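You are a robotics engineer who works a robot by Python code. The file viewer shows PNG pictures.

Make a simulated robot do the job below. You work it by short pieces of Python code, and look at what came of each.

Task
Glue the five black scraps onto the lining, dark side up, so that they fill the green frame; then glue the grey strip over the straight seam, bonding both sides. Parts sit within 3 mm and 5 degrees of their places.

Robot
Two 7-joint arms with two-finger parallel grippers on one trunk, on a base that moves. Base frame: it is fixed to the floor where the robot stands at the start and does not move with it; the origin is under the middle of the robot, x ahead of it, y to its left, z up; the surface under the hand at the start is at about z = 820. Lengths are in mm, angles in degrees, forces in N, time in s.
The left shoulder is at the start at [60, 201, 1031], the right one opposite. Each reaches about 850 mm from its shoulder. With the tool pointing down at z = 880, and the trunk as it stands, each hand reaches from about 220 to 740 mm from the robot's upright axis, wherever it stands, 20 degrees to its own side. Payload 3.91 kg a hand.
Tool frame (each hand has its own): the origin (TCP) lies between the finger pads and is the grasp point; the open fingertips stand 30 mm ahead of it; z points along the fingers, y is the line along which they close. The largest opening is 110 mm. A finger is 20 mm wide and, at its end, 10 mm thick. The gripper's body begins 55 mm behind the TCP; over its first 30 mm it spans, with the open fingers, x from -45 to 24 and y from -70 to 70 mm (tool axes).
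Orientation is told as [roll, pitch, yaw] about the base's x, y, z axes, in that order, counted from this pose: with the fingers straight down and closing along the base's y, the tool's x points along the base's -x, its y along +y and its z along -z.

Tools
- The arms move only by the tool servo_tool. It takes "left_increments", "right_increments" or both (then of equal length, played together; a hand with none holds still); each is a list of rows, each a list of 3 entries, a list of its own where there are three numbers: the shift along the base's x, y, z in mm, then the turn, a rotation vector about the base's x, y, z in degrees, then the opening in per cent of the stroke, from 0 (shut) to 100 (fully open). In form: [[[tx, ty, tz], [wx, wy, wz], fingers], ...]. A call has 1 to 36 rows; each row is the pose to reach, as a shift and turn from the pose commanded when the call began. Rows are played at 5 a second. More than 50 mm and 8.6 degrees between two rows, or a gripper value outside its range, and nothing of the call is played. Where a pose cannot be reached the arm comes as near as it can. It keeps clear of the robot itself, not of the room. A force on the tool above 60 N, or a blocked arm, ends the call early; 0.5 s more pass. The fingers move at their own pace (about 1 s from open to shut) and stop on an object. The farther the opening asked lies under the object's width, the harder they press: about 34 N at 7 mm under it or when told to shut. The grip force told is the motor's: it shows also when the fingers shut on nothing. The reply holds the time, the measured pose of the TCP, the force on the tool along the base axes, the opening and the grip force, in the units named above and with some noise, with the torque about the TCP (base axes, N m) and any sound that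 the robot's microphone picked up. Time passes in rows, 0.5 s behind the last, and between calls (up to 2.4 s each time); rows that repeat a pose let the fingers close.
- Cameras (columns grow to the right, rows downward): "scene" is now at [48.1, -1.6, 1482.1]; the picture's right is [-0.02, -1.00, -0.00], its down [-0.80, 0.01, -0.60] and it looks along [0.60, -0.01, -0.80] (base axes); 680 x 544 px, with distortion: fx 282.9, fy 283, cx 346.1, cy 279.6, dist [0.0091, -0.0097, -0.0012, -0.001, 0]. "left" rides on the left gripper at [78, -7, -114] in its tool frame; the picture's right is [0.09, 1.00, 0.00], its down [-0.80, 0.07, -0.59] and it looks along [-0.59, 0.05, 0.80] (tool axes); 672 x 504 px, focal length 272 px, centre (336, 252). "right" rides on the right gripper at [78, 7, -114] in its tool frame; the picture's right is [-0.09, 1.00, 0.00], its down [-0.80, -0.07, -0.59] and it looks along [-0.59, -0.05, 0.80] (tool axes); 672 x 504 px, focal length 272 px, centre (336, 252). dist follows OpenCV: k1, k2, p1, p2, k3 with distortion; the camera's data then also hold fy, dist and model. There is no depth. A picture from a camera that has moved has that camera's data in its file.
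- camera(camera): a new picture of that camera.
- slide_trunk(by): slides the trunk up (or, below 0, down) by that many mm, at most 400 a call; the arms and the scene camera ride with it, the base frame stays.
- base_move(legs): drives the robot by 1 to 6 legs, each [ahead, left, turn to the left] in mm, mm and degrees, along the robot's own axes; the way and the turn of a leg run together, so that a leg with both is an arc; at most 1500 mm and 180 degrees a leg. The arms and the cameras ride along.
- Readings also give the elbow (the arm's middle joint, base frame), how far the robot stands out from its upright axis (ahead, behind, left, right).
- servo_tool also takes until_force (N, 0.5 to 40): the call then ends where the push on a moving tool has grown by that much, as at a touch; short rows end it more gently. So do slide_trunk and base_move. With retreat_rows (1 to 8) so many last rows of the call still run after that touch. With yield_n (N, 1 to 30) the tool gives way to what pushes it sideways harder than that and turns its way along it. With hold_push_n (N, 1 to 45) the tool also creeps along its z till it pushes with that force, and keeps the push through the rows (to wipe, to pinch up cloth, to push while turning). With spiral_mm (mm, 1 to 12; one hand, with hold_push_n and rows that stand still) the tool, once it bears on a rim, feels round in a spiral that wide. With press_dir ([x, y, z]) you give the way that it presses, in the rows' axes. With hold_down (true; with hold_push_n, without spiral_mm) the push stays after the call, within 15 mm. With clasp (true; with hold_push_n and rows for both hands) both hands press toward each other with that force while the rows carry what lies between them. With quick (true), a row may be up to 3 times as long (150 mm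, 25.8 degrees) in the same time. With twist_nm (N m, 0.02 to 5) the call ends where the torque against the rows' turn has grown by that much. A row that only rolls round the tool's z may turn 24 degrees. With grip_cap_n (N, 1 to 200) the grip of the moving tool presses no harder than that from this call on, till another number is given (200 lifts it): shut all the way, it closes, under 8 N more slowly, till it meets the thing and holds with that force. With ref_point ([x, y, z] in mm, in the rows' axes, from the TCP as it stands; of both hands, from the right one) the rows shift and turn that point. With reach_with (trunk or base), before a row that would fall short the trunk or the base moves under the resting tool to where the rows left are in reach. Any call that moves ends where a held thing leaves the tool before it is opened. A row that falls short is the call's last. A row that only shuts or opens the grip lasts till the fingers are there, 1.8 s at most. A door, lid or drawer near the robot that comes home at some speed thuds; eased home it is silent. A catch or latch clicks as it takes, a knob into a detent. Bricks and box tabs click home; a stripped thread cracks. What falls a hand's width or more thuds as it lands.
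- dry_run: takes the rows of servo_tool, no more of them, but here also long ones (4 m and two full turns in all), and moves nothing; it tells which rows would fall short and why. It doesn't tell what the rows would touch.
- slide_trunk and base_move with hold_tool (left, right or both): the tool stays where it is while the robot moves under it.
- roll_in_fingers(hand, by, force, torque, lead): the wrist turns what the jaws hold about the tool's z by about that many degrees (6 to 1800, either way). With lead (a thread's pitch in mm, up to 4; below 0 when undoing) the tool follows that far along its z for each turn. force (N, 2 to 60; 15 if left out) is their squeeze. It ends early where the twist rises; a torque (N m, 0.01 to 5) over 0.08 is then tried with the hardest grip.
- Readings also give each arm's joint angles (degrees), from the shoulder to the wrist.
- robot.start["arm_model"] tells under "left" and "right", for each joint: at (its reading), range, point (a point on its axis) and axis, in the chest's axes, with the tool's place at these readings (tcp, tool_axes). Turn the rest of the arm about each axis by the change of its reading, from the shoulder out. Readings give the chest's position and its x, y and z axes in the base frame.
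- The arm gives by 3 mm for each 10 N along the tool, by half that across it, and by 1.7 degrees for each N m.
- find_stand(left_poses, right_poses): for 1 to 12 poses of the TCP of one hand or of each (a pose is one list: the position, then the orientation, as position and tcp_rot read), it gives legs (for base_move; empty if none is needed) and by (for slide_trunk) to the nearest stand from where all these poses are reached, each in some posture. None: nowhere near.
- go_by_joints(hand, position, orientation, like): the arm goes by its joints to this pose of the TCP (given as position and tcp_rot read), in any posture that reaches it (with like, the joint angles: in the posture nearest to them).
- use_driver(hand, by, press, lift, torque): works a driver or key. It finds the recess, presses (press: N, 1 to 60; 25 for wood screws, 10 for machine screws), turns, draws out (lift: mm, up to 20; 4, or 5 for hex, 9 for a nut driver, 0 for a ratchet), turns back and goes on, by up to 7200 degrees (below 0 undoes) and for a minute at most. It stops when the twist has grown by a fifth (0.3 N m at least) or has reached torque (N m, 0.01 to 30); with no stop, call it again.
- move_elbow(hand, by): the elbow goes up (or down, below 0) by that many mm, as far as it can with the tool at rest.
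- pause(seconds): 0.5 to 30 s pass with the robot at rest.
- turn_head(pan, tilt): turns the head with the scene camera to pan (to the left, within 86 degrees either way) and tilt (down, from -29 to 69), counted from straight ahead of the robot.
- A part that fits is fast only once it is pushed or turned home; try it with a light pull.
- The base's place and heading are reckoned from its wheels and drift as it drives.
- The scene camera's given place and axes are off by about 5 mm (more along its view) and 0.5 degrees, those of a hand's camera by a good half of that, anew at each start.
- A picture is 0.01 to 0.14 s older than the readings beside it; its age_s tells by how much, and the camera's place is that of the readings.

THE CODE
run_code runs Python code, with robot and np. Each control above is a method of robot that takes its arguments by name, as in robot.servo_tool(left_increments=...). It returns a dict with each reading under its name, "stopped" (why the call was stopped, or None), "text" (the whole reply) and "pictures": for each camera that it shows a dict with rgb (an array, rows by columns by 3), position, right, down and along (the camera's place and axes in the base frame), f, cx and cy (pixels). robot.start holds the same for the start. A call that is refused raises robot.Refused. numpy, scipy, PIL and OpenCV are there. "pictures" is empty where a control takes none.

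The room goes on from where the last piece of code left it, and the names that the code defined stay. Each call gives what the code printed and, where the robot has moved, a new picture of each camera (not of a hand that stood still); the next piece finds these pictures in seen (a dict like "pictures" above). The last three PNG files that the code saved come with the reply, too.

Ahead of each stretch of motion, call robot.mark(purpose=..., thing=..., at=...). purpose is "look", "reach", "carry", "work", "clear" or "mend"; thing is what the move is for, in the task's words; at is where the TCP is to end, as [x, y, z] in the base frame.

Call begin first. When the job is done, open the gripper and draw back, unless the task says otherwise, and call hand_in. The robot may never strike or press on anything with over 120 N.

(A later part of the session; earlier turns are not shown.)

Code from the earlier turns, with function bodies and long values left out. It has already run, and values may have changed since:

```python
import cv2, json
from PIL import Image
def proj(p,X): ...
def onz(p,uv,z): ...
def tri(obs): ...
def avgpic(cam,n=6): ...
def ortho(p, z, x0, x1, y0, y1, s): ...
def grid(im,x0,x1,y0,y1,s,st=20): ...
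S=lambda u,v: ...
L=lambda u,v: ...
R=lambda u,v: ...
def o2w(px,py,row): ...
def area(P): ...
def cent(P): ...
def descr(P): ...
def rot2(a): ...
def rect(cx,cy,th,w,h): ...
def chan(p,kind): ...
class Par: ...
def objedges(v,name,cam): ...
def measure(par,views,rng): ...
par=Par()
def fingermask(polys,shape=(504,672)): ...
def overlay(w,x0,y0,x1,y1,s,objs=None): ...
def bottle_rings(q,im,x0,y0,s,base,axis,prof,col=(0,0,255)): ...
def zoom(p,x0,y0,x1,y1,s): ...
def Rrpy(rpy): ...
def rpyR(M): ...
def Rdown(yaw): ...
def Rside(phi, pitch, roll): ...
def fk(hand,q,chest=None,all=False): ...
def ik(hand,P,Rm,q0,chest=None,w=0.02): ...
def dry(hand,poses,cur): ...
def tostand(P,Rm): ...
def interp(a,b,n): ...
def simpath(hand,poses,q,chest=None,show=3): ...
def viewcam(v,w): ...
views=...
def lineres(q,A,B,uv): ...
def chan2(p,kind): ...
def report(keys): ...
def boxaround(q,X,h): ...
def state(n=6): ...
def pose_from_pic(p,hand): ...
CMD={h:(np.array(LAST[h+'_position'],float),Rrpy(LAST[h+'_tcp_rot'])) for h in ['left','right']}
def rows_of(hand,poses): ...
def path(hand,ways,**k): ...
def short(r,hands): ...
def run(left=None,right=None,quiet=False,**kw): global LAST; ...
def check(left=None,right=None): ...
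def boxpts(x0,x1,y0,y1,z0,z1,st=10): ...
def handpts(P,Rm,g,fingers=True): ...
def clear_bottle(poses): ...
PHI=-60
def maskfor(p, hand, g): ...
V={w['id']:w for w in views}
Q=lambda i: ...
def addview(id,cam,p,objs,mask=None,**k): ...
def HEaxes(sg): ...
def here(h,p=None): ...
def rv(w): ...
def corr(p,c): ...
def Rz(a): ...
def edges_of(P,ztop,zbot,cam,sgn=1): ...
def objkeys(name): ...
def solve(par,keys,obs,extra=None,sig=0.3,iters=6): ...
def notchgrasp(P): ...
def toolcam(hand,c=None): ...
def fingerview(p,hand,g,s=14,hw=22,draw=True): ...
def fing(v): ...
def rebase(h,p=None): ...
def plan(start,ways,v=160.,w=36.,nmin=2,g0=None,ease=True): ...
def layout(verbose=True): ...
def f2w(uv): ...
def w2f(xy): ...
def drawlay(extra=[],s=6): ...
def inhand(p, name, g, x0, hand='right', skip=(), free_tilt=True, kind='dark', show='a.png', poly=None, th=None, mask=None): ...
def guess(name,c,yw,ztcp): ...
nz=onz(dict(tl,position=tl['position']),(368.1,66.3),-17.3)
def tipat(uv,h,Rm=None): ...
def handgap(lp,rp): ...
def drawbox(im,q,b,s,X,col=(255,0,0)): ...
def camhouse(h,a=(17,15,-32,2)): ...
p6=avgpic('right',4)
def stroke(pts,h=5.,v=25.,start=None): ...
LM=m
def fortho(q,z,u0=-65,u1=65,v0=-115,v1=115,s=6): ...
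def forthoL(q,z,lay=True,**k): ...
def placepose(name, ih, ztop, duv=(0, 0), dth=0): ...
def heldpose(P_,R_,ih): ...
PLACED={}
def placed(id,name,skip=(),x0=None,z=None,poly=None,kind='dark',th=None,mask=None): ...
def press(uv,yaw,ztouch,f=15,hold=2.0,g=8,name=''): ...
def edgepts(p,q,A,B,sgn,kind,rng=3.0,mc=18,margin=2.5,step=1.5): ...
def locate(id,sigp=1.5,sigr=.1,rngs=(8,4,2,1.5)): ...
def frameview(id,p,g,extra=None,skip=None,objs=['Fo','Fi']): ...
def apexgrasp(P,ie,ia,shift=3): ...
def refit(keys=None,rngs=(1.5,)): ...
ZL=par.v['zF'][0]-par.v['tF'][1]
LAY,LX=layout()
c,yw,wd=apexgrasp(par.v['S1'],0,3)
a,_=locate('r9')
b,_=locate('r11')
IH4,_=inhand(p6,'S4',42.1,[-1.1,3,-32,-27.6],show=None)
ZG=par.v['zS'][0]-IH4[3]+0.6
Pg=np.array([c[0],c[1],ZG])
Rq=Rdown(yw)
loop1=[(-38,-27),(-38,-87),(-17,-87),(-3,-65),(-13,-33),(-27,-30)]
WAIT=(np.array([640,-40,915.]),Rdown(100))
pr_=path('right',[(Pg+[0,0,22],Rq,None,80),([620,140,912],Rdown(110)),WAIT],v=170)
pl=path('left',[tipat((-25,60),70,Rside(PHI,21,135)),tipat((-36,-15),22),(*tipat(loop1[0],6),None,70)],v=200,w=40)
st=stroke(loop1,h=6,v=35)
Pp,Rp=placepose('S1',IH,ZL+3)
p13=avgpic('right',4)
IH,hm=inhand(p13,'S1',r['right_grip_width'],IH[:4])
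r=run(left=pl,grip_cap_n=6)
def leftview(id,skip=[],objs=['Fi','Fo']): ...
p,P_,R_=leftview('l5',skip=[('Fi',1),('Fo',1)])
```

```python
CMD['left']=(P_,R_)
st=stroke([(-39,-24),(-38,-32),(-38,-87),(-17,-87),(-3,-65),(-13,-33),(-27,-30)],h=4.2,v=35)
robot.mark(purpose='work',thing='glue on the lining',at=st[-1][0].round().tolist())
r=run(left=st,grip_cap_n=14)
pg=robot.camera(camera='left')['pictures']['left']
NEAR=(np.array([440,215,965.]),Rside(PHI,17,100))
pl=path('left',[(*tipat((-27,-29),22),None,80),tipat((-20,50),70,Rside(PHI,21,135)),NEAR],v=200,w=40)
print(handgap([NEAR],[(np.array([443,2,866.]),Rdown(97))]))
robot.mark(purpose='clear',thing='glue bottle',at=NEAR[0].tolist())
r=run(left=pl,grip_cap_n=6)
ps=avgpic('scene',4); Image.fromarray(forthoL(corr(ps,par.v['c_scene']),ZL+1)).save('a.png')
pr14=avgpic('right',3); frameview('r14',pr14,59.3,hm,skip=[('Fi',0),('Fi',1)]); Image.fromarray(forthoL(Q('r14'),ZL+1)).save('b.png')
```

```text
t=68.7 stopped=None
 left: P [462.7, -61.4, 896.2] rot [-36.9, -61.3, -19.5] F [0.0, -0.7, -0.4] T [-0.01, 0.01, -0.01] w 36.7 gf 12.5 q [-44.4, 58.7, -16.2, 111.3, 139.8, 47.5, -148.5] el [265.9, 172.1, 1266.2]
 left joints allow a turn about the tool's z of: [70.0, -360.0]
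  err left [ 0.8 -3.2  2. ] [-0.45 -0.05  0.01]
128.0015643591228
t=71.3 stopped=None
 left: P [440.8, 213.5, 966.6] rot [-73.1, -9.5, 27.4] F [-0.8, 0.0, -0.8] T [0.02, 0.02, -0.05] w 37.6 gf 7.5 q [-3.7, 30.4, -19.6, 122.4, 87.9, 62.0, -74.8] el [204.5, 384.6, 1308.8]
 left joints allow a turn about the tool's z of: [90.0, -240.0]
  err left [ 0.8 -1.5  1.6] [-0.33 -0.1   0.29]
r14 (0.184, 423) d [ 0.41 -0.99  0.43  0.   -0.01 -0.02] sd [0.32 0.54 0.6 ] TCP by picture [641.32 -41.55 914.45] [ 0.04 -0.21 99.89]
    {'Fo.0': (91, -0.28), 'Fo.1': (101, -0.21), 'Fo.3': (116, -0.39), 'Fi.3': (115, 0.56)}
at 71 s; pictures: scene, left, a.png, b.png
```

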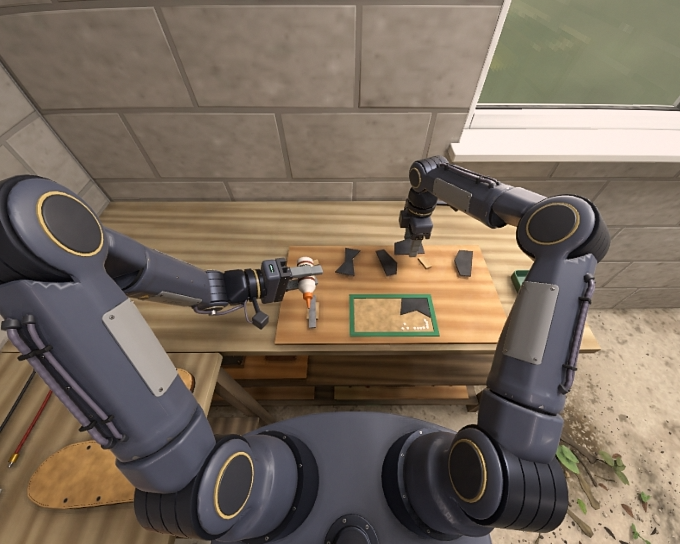

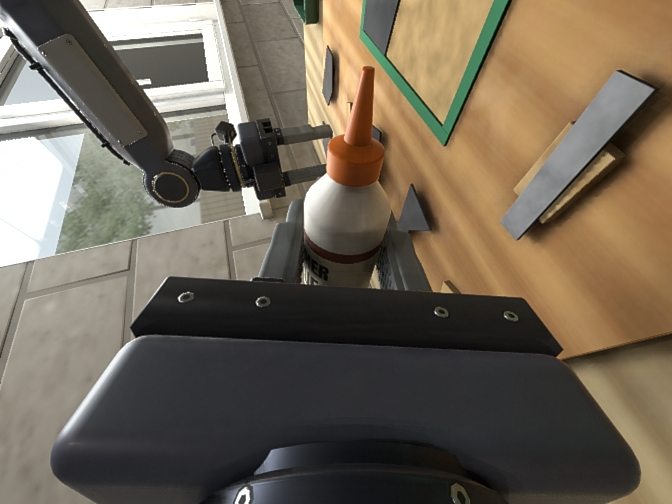

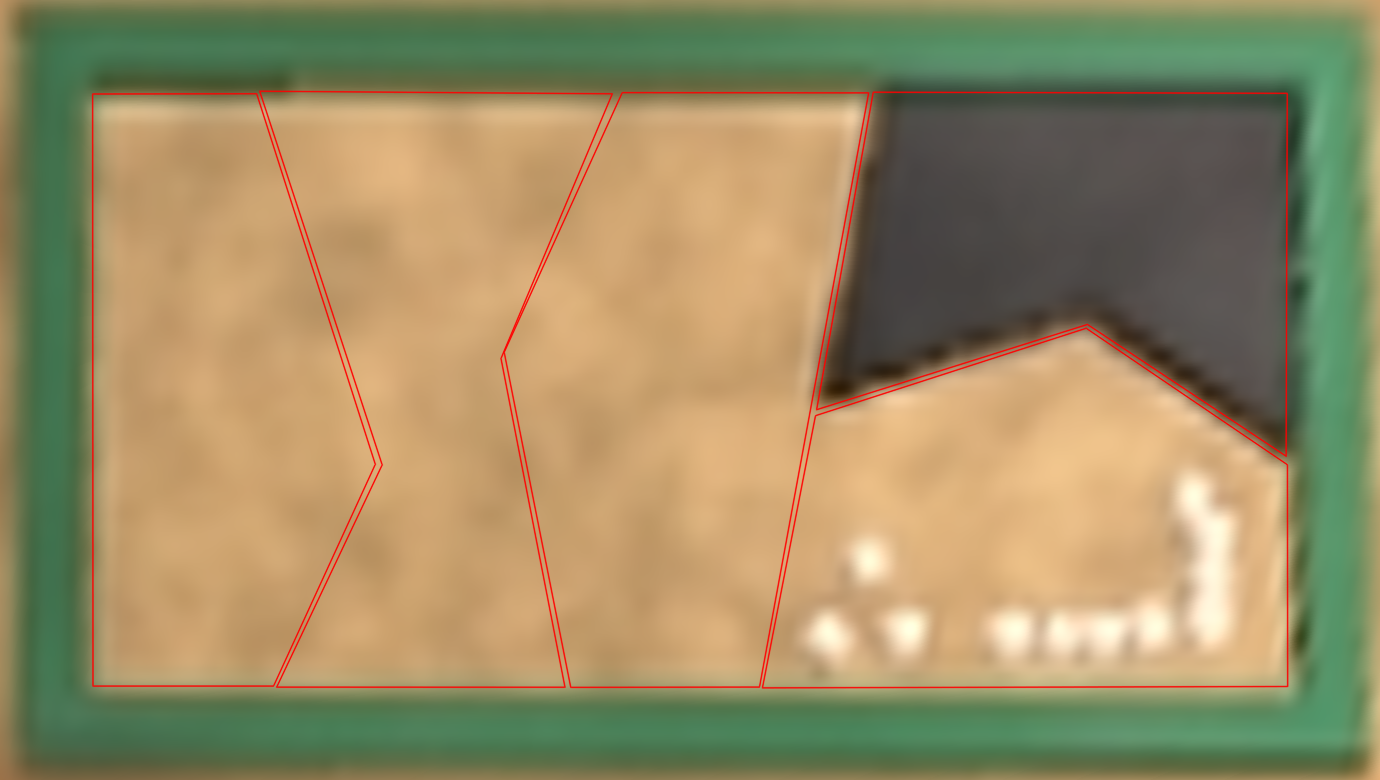

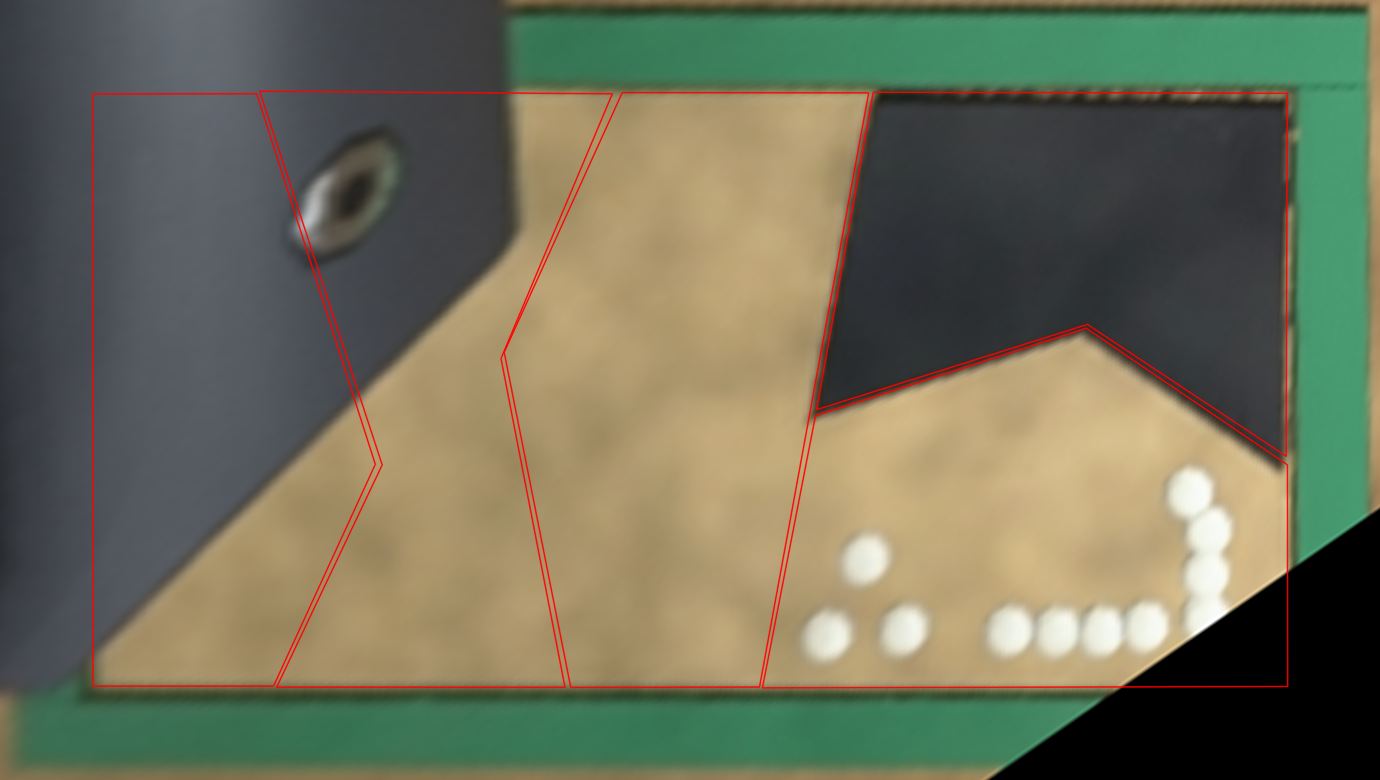

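```python
seg=[(-14,-34),(-3,-65),(-11,-78)]
pl=path('left',[tipat((-15,40),60,Rside(PHI,21,135)),tipat((-15,-26),18),(*tipat(seg[0],2.5),None,60)],v=200,w=40)
robot.mark(purpose='mend',thing='glue on the lining',at=tipat(seg[-1],2.5)[0].round().tolist())
r=run(left=pl,grip_cap_n=6)
p,P_,R_=leftview('l6',skip=[('Fi',1),('Fo',1)])
r=run(left=stroke(seg,h=2.3,v=28),grip_cap_n=15)
pg=avgpic('left',3)
pr15=avgpic('right',3); V['r14']['p']=pr15; Image.fromarray(forthoL(Q('r14'),ZL+1)).save('b.png')
```

```text
t=73.8 stopped=None
 left: P [476.4, -64.0, 895.7] rot [-36.7, -61.0, -19.8] F [0.3, -0.6, -0.4] T [0.0, 0.01, -0.01] w 37.6 gf 7.7 q [-42.8, 59.4, -15.1, 108.5, 138.1, 45.6, -147.6] el [273.6, 175.5, 1262.1]
 left joints allow a turn about the tool's z of: [70.0, -360.0]
  err left [ 1.1 -3.3  3.2] [-0.26  0.2  -0.11]
l6 (0.138, 39) d [-2.5   0.23  0.48 -0.04 -0.05 -0.01] sd [0.53 0.75 0.8 ] TCP by picture [476.11 -64.91 896.61] [-36.82 -61.08 -19.5 ]
    {'Fi.0': (5, 0.14), 'Fi.3': (7, -2.06), 'Fo.3': (27, -0.06)}
tip [-13.85 -38.66] 6.517924369868297 asked [-14. -34.] 2.5
t=76.0 stopped=None
 left: P [483.1, -107.6, 896.3] rot [-36.6, -60.9, -19.8] F [0.8, 0.1, -0.8] T [-0.01, -0.01, 0.02] w 37.3 gf 13.0 q [-46.5, 62.7, -13.9, 102.3, 141.7, 41.4, -146.0] el [267.1, 148.0, 1250.7]
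 left joints allow a turn about the tool's z of: [70.0, -360.0]
  err left [-0.1 -3.5  4. ] [-0.18  0.28 -0.02]
at 76 s; pictures: scene, left, b.png
```

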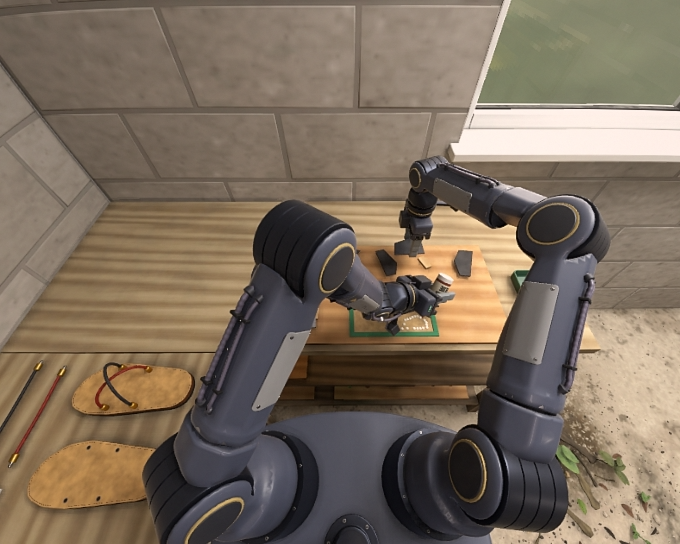

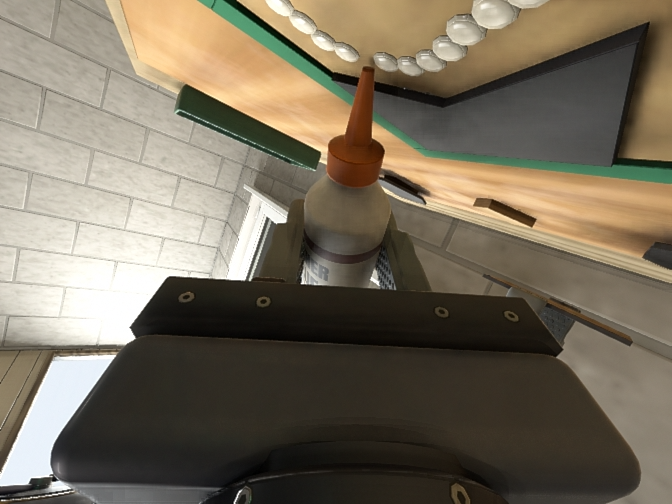

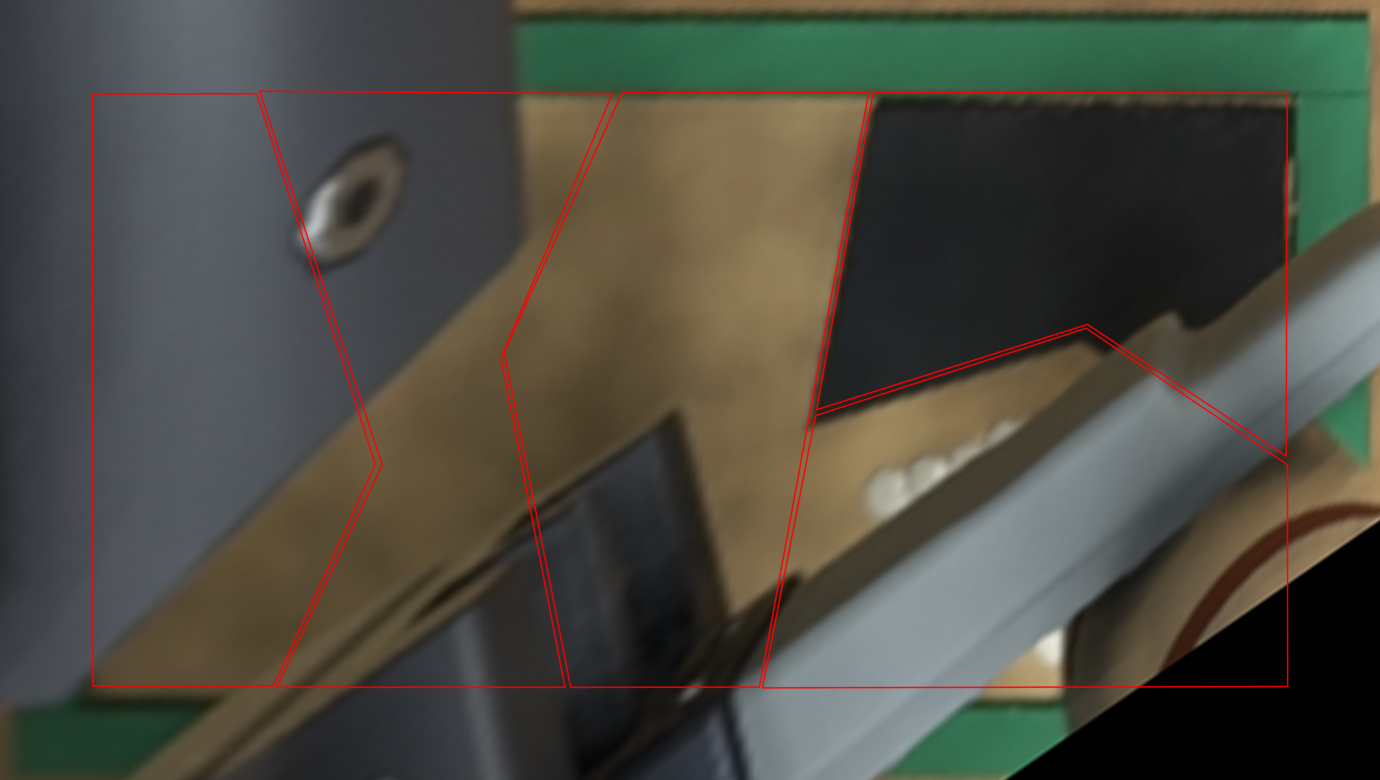

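```python
pl=path('left',[(*tipat((-12,-74),20),None,80),tipat((-15,30),70,Rside(PHI,21,135)),NEAR],v=200,w=40)
robot.mark(purpose='clear',thing='glue bottle',at=NEAR[0].tolist())
r=run(left=pl,grip_cap_n=6)
Pp,Rp=placepose('S1',IH,ZL+3); Pp[2]=866.1
robot.mark(purpose='carry',thing='black scrap (pointed corner piece)',at=Pp.round().tolist())
r=run(right=path('right',[(Pp+[25,3,28],Rp),(Pp+[0,0,6],Rp,None,80)],v=170))
p=avgpic('right',4); here('right',p)
P_,R_=frameview('r16',p,59.3,hm,skip=[('Fi',1),('Fi',0)]); print(heldpose(P_,R_,IH),LX[0])
Image.fromarray(overlay(V['r16'],170,80,480,290,4.5)).save('a.png')
```

```text
t=78.7 stopped=None
 left: P [439.6, 212.7, 968.2] rot [-72.8, -9.7, 27.4] F [0.1, 0.0, -0.6] T [0.03, 0.04, -0.01] w 37.5 gf 8.0 q [-0.4, 29.5, -15.3, 122.7, 87.0, 59.5, -74.7] el [198.7, 392.3, 1308.7]
 left joints allow a turn about the tool's z of: [90.0, -240.0]
  err left [-0.4 -2.3  3.2] [ 0.02 -0.15  0.34]
t=80.9 stopped=None
 right: P [431.0, -68.4, 872.8] rot [0.2, 0.2, 96.9] F [0.2, 0.4, 0.0] T [-0.02, 0.02, 0.0] w 59.3 gf 8.8 q [13.8, 30.9, 23.9, 116.6, -45.5, 47.9, -47.4] el [277.3, -242.5, 1286.6]
 right joints allow a turn about the tool's z of: [310.0, -140.0]
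  err right [ 0.7 -2.8  0.7] [-0.22  0.17  0.11]
right at [429.82 -67.96 873.63] [ 0.21  0.03 96.88] minus cmd [-0.52 -2.39  1.53] [-0.06  0.2   0.09]
r16 (0.054, 234) d [-0.88 -0.57  1.09  0.   -0.01  0.01] sd [0.32 0.29 0.19] TCP by picture [430.72 -67.75 872.41] [ 0.2   0.04 96.87]
    {'Fo.0': (156, -0.25), 'Fo.1': (51, -0.26), 'Fo.3': (27, -0.28)}
(array([-24.31, -59.78]), np.float64(-26.363325363350437), np.float64(845.005433425439), array([-0.52,  0.24])) [-24.33 -57.56 -26.44]
at 81 s; pictures: scene, right, left, a.png
```

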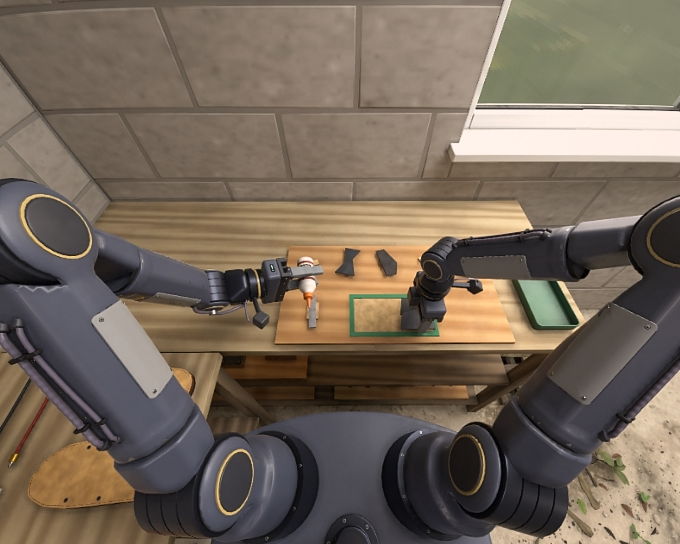

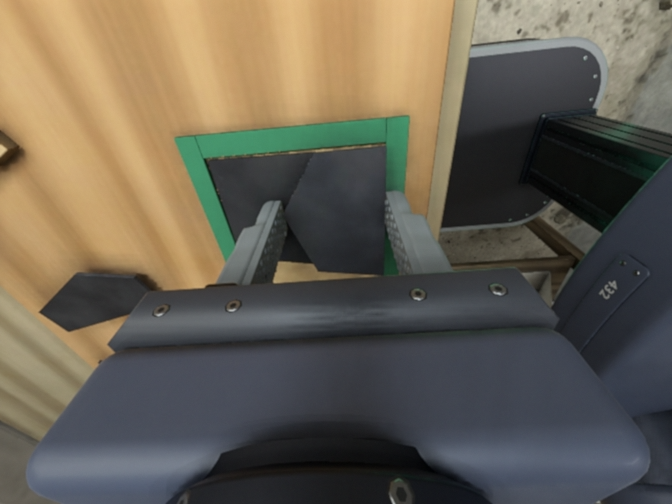

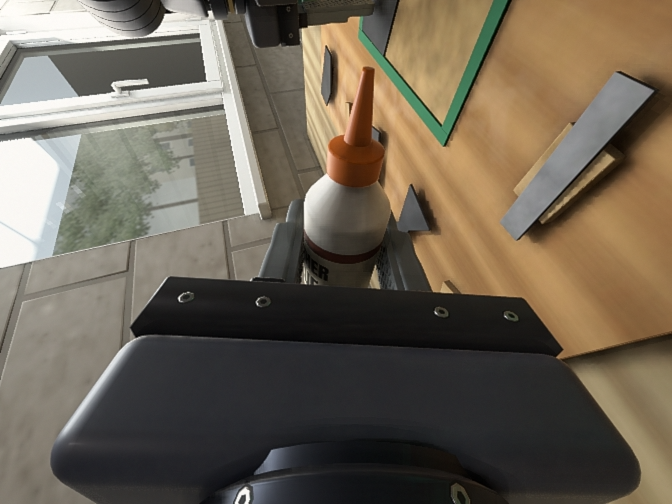

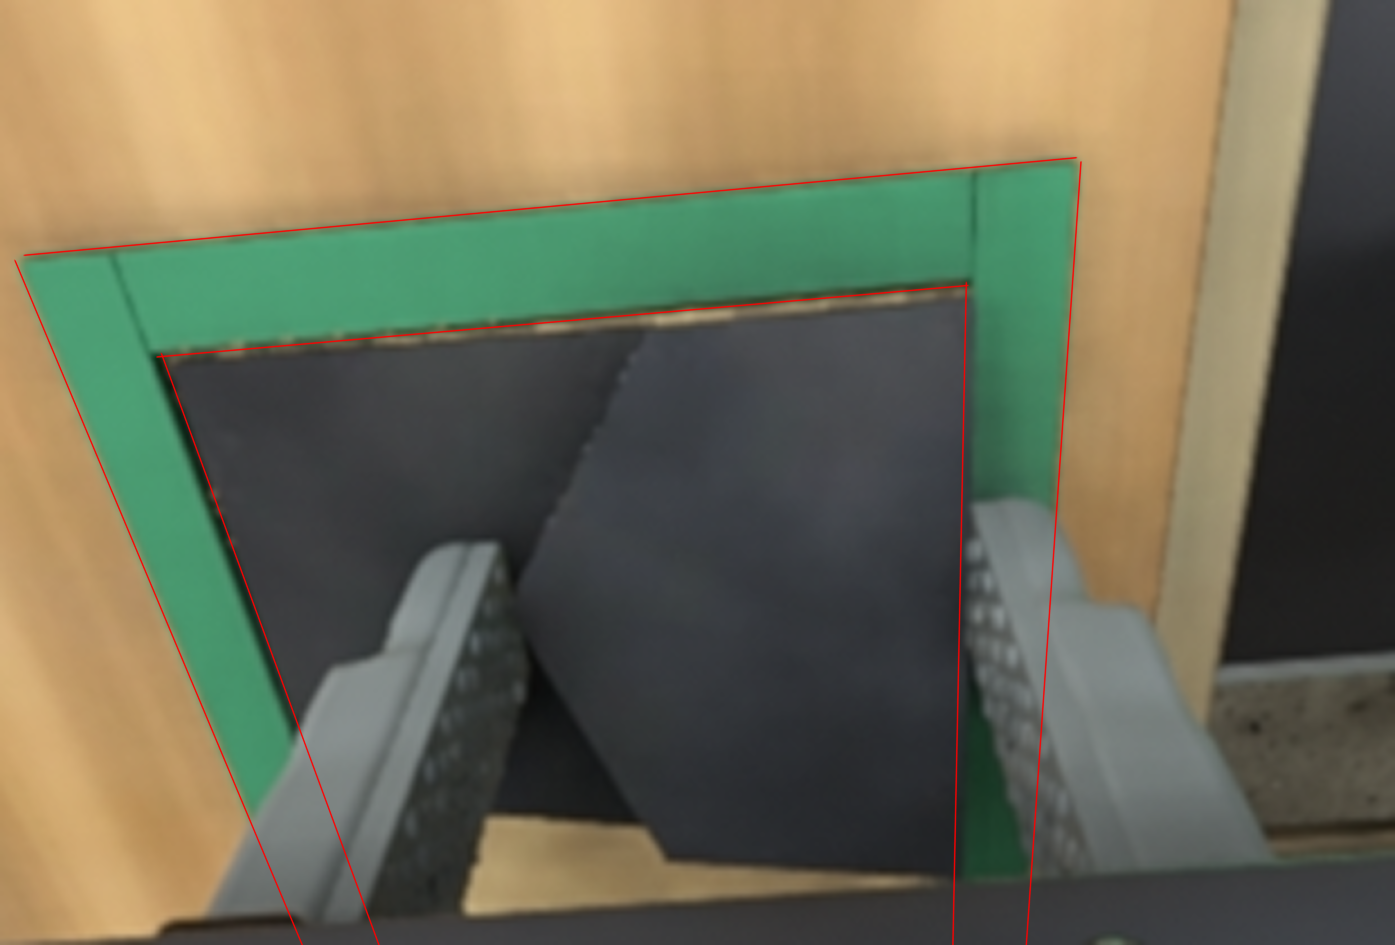

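```python
V['r14']['p']=pr14; PLACED['S4']=placed('r14','S4',skip=(0,1))
CMD['right']=(P_,R_)
Pp,Rp=placepose('S1',IH,ZL+3,duv=(-.1,0)); Pp[2]=866.3
r=run(right=[(Pp+[0,0,4],Rp,0),(Pp+[0,0,1.5],Rp,0),(Pp+[0,0,.3],Rp,0),(Pp,Rp,0)])
p=avgpic('right',4); here('right',p)
P_,R_=frameview('r17',p,59.3,hm,skip=[('Fi',1),('Fi',0)]); print(heldpose(P_,R_,IH),LX[0])
Image.fromarray(overlay(V['r17'],170,80,480,290,4.5)).save('a.png')
```

```text
placed S4 [ 24.97 -63.81  57.69] off [-0.11 -0.23 -0.72] {2: (40, -0.04), 3: (36, -0.06), 4: (51, 0.05)}
t=81.9 stopped=None
 right: P [429.5, -65.0, 867.0] rot [0.2, 0.2, 96.9] F [0.1, -0.8, 0.3] T [-0.02, -0.01, 0.01] w 59.3 gf 8.7 q [13.3, 31.8, 23.3, 116.7, -46.5, 47.0, -46.3] el [281.5, -239.0, 1285.9]
 right joints allow a turn about the tool's z of: [310.0, -140.0]
  err right [-0.7  0.6  0.7] [-0.22  0.17  0.11]
right at [429.84 -64.89 867.48] [ 0.17  0.   96.84] minus cmd [-0.41  0.69  1.18] [-0.02  0.16  0.05]
r17 (0.051, 246) d [-0.27 -0.71  0.52  0.01  0.   -0.01] sd [0.31 0.27 0.18] TCP by picture [430.11 -65.17 866.62] [ 0.17  0.01 96.85]
    {'Fo.0': (163, -0.26), 'Fo.1': (55, -0.26), 'Fo.3': (28, -0.28)}
(array([-24.6 , -57.14]), np.float64(-26.379427749033926), np.float64(839.2152516893494), array([-0.56,  0.21])) [-24.33 -57.56 -26.44]
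at 82 s; pictures: scene, right, a.png
```

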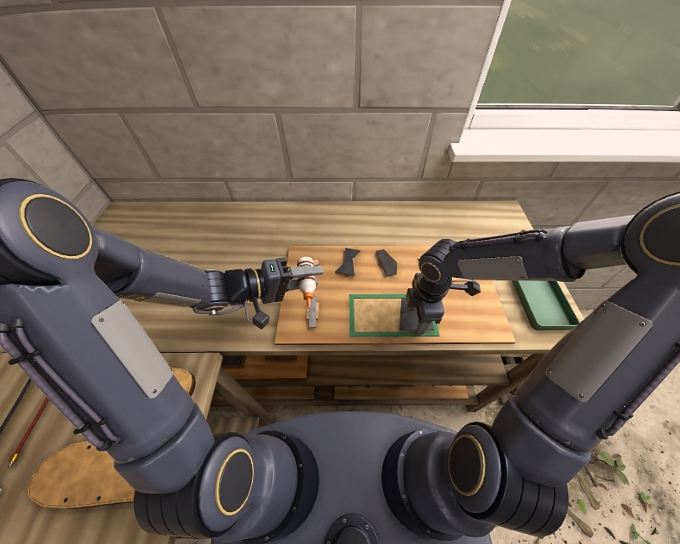

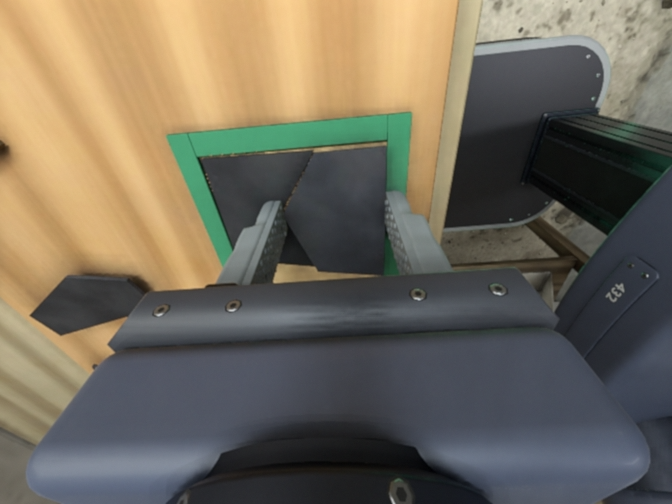

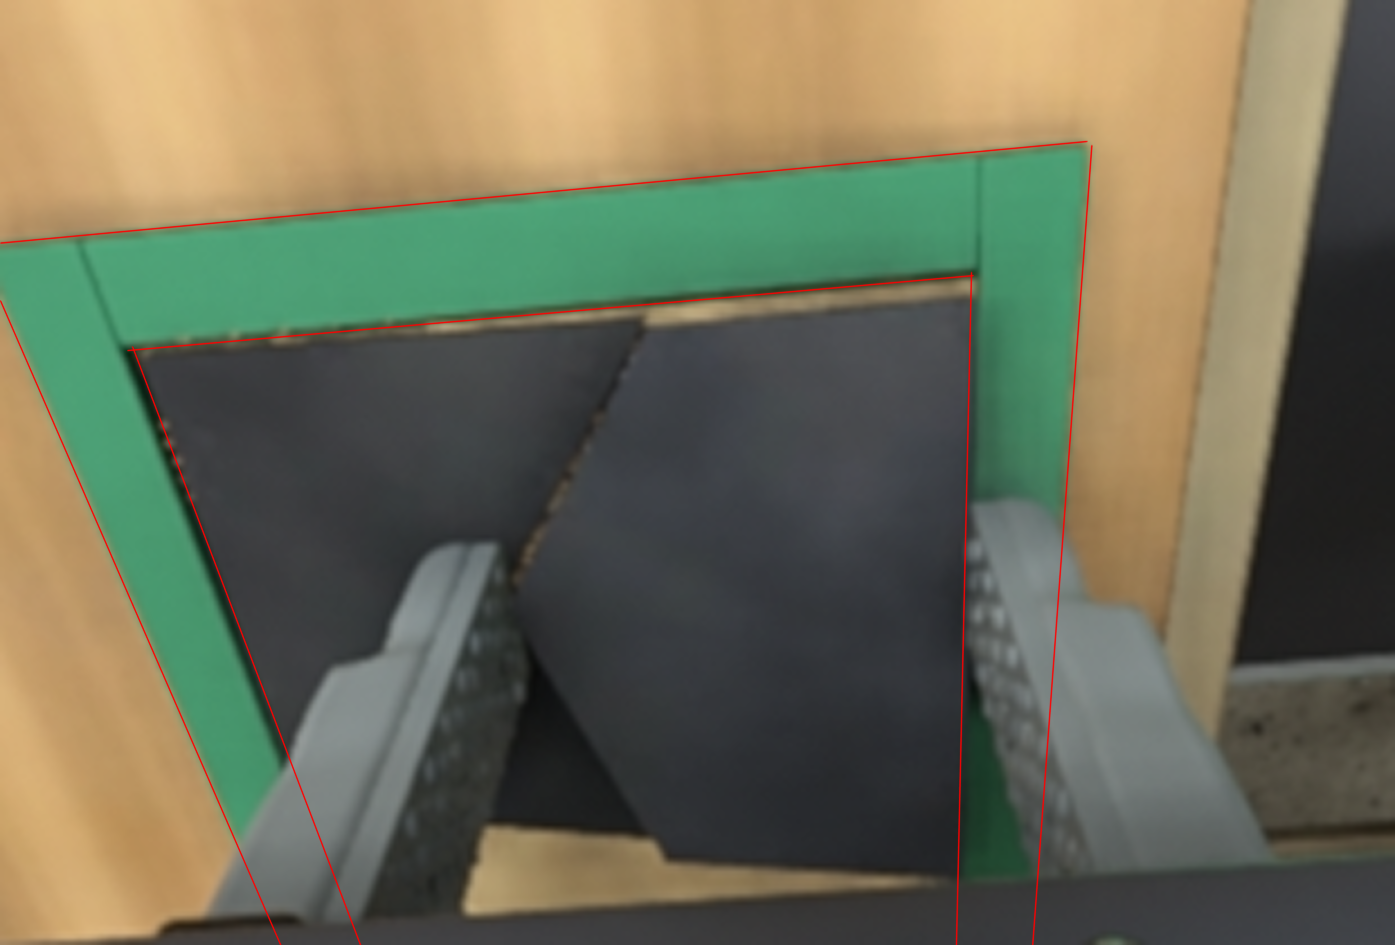

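```python
CMD['right']=(P_,CMD['right'][1]); Pp,Rp=placepose('S1',IH,ZL+3,duv=(-.1,-.05)); Pp[2]=866.15
r=run(right=[(Pp,Rp,0),(Pp,Rp,0),(Pp,Rp,61),(Pp,Rp,61),(Pp+[0,0,3],Rp,61),(Pp+[0,0,6],Rp,61)])
p=avgpic('right',4)
P_,R_=frameview('r18',p,r['right_grip_width'],skip=[('Fi',1),('Fi',0),('Fi',3)]); PLACED['S1']=placed('r18','S1',skip=(0,2,3))
Image.fromarray(zoom(p,170,80,480,290,4.5)).save('a.png')
Image.fromarray(forthoL(Q('r18'),ZL+3,u0=-65,u1=65,v0=-118,v1=0,s=8)).save('b.png')
```

```text
t=83.8 stopped=None
 right: P [429.7, -65.7, 871.1] rot [-0.1, 0.0, 96.9] F [-0.8, 0.2, 0.1] T [0.0, -0.01, -0.04] w 67.0 gf 0.1 q [13.3, 31.0, 23.6, 116.8, -46.0, 47.3, -46.6] el [280.2, -245.0, 1287.6]
 right joints allow a turn about the tool's z of: [310.0, -140.0]
  err right [-0.6 -0.1 -1. ] [ 0.01 -0.1   0.11]
r18 (0.072, 236) d [-0.84  0.25 -0.44 -0.   -0.03  0.03] sd [0.32 0.28 0.18] TCP by picture [430.66 -65.5  871.53] [-0.21  0.08 96.9 ]
    {'Fo.0': (158, -0.31), 'Fo.1': (48, -0.27), 'Fo.3': (30, -0.27)}
placed S1 [-27.11 -56.76 -25.34] off [-2.79  0.79  1.1 ] {1: (45, 0.03), 4: (42, 0.01)}
at 84 s; pictures: scene, right, a.png, b.png
```

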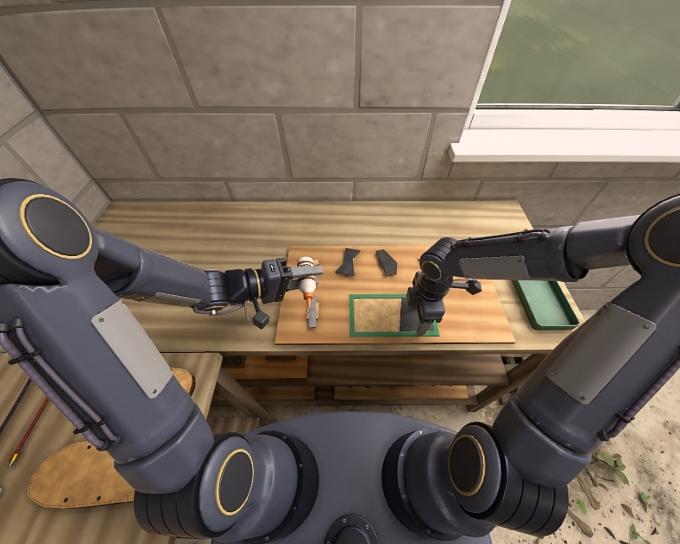

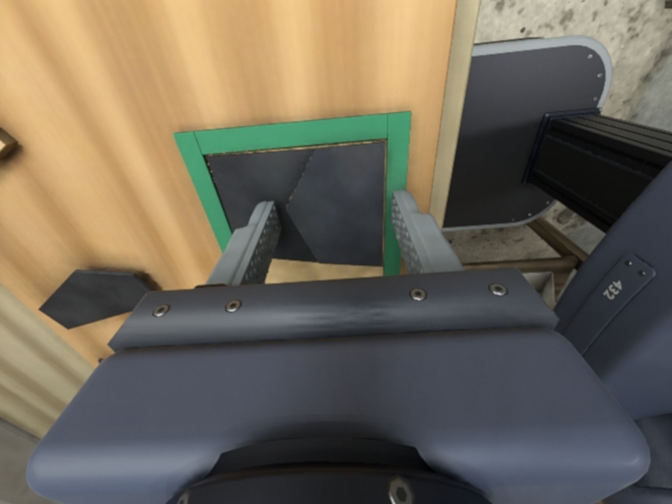

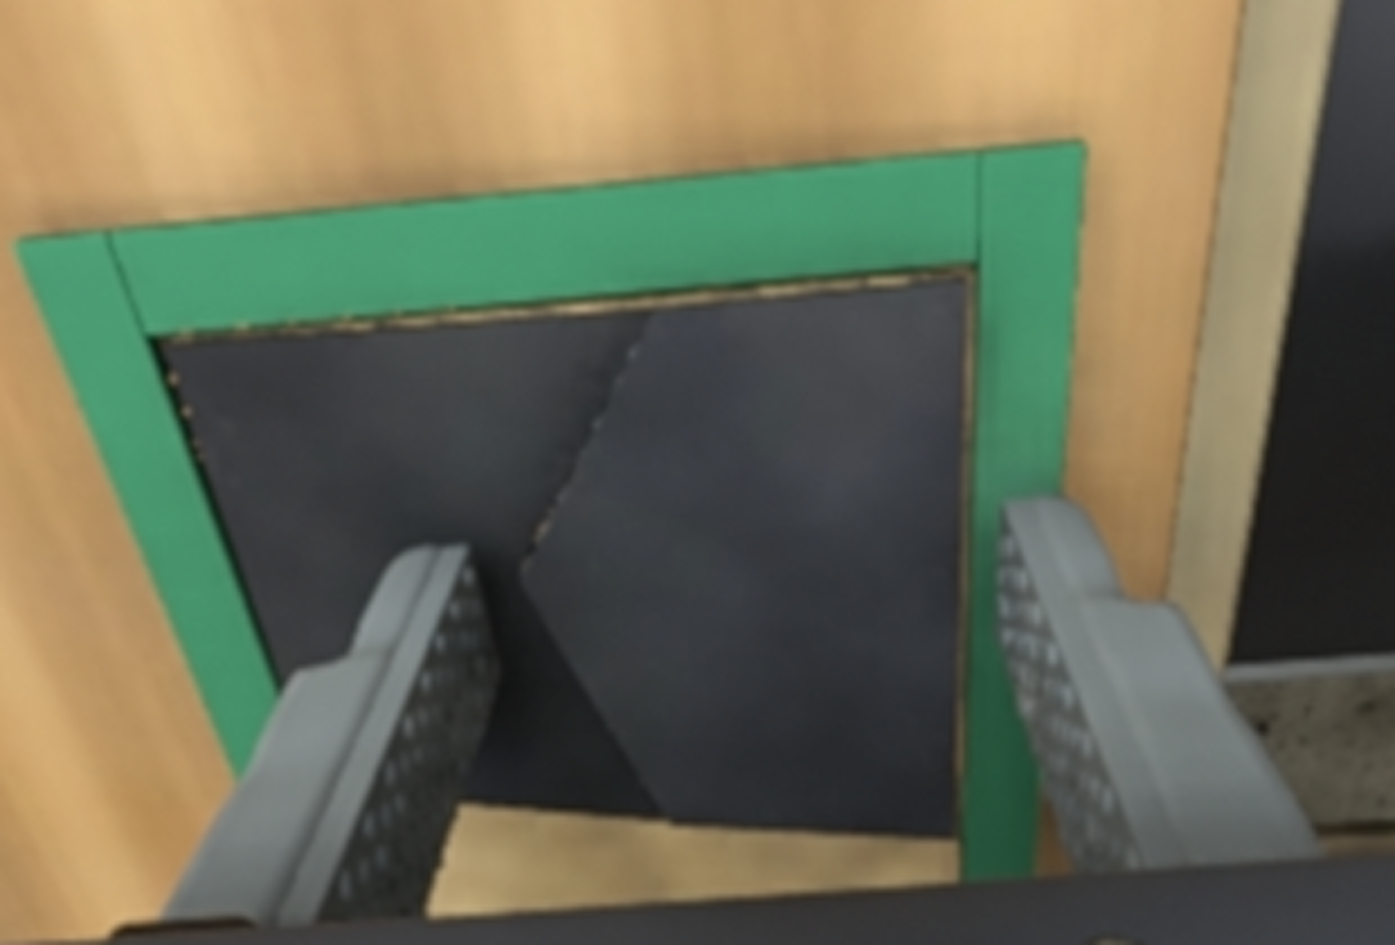

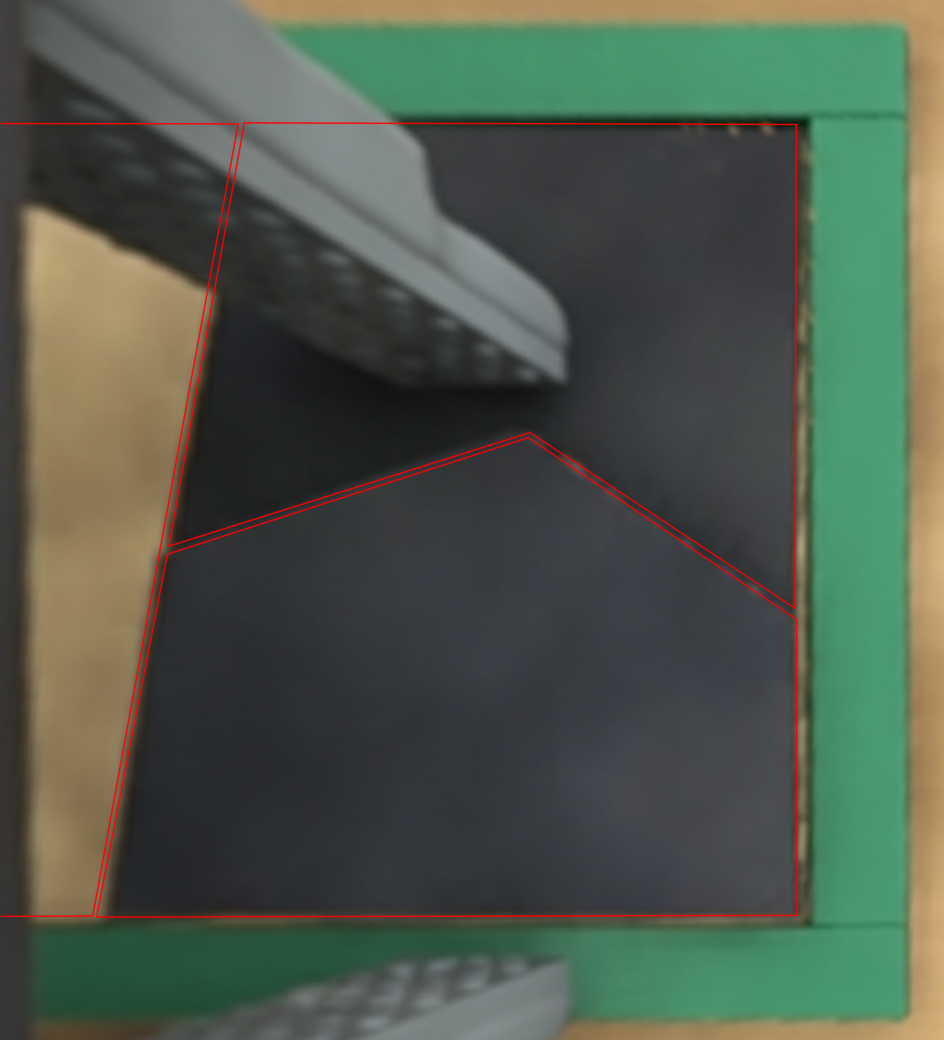

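```python
p=avgpic('right',10); V['r18']['p']=p
im=zoom(p,255,135,400,280,8).astype(float); im=np.clip((im-20)*3.0,0,255).astype(np.uint8); q=Q('r18')
Image.fromarray(im).save('a.png')
for n,x in (('S4',PLACED['S4']),('S1',[-24.43,-57.6,-26.44])):
    Pw=f2w((par.v[n]-cent(par.v[n]))@rot2(x[2]).T+x[:2]); X=np.c_[Pw,np.full(len(Pw),ZL+2.93)]
    cv2.polylines(im,[((proj(q,X)+.5-[255,135])*8*16).astype(np.int32)],True,(255,0,0) if n=='S1' else (0,255,255),1,cv2.LINE_AA,4)
Image.fromarray(im).save('b.png')
pl_=avgpic('left',6); Image.fromarray(zoom(pl_,340,0,440,70,12)).save('c.png')
```

```text
at 84 s; pictures: a.png, b.png, c.png
```

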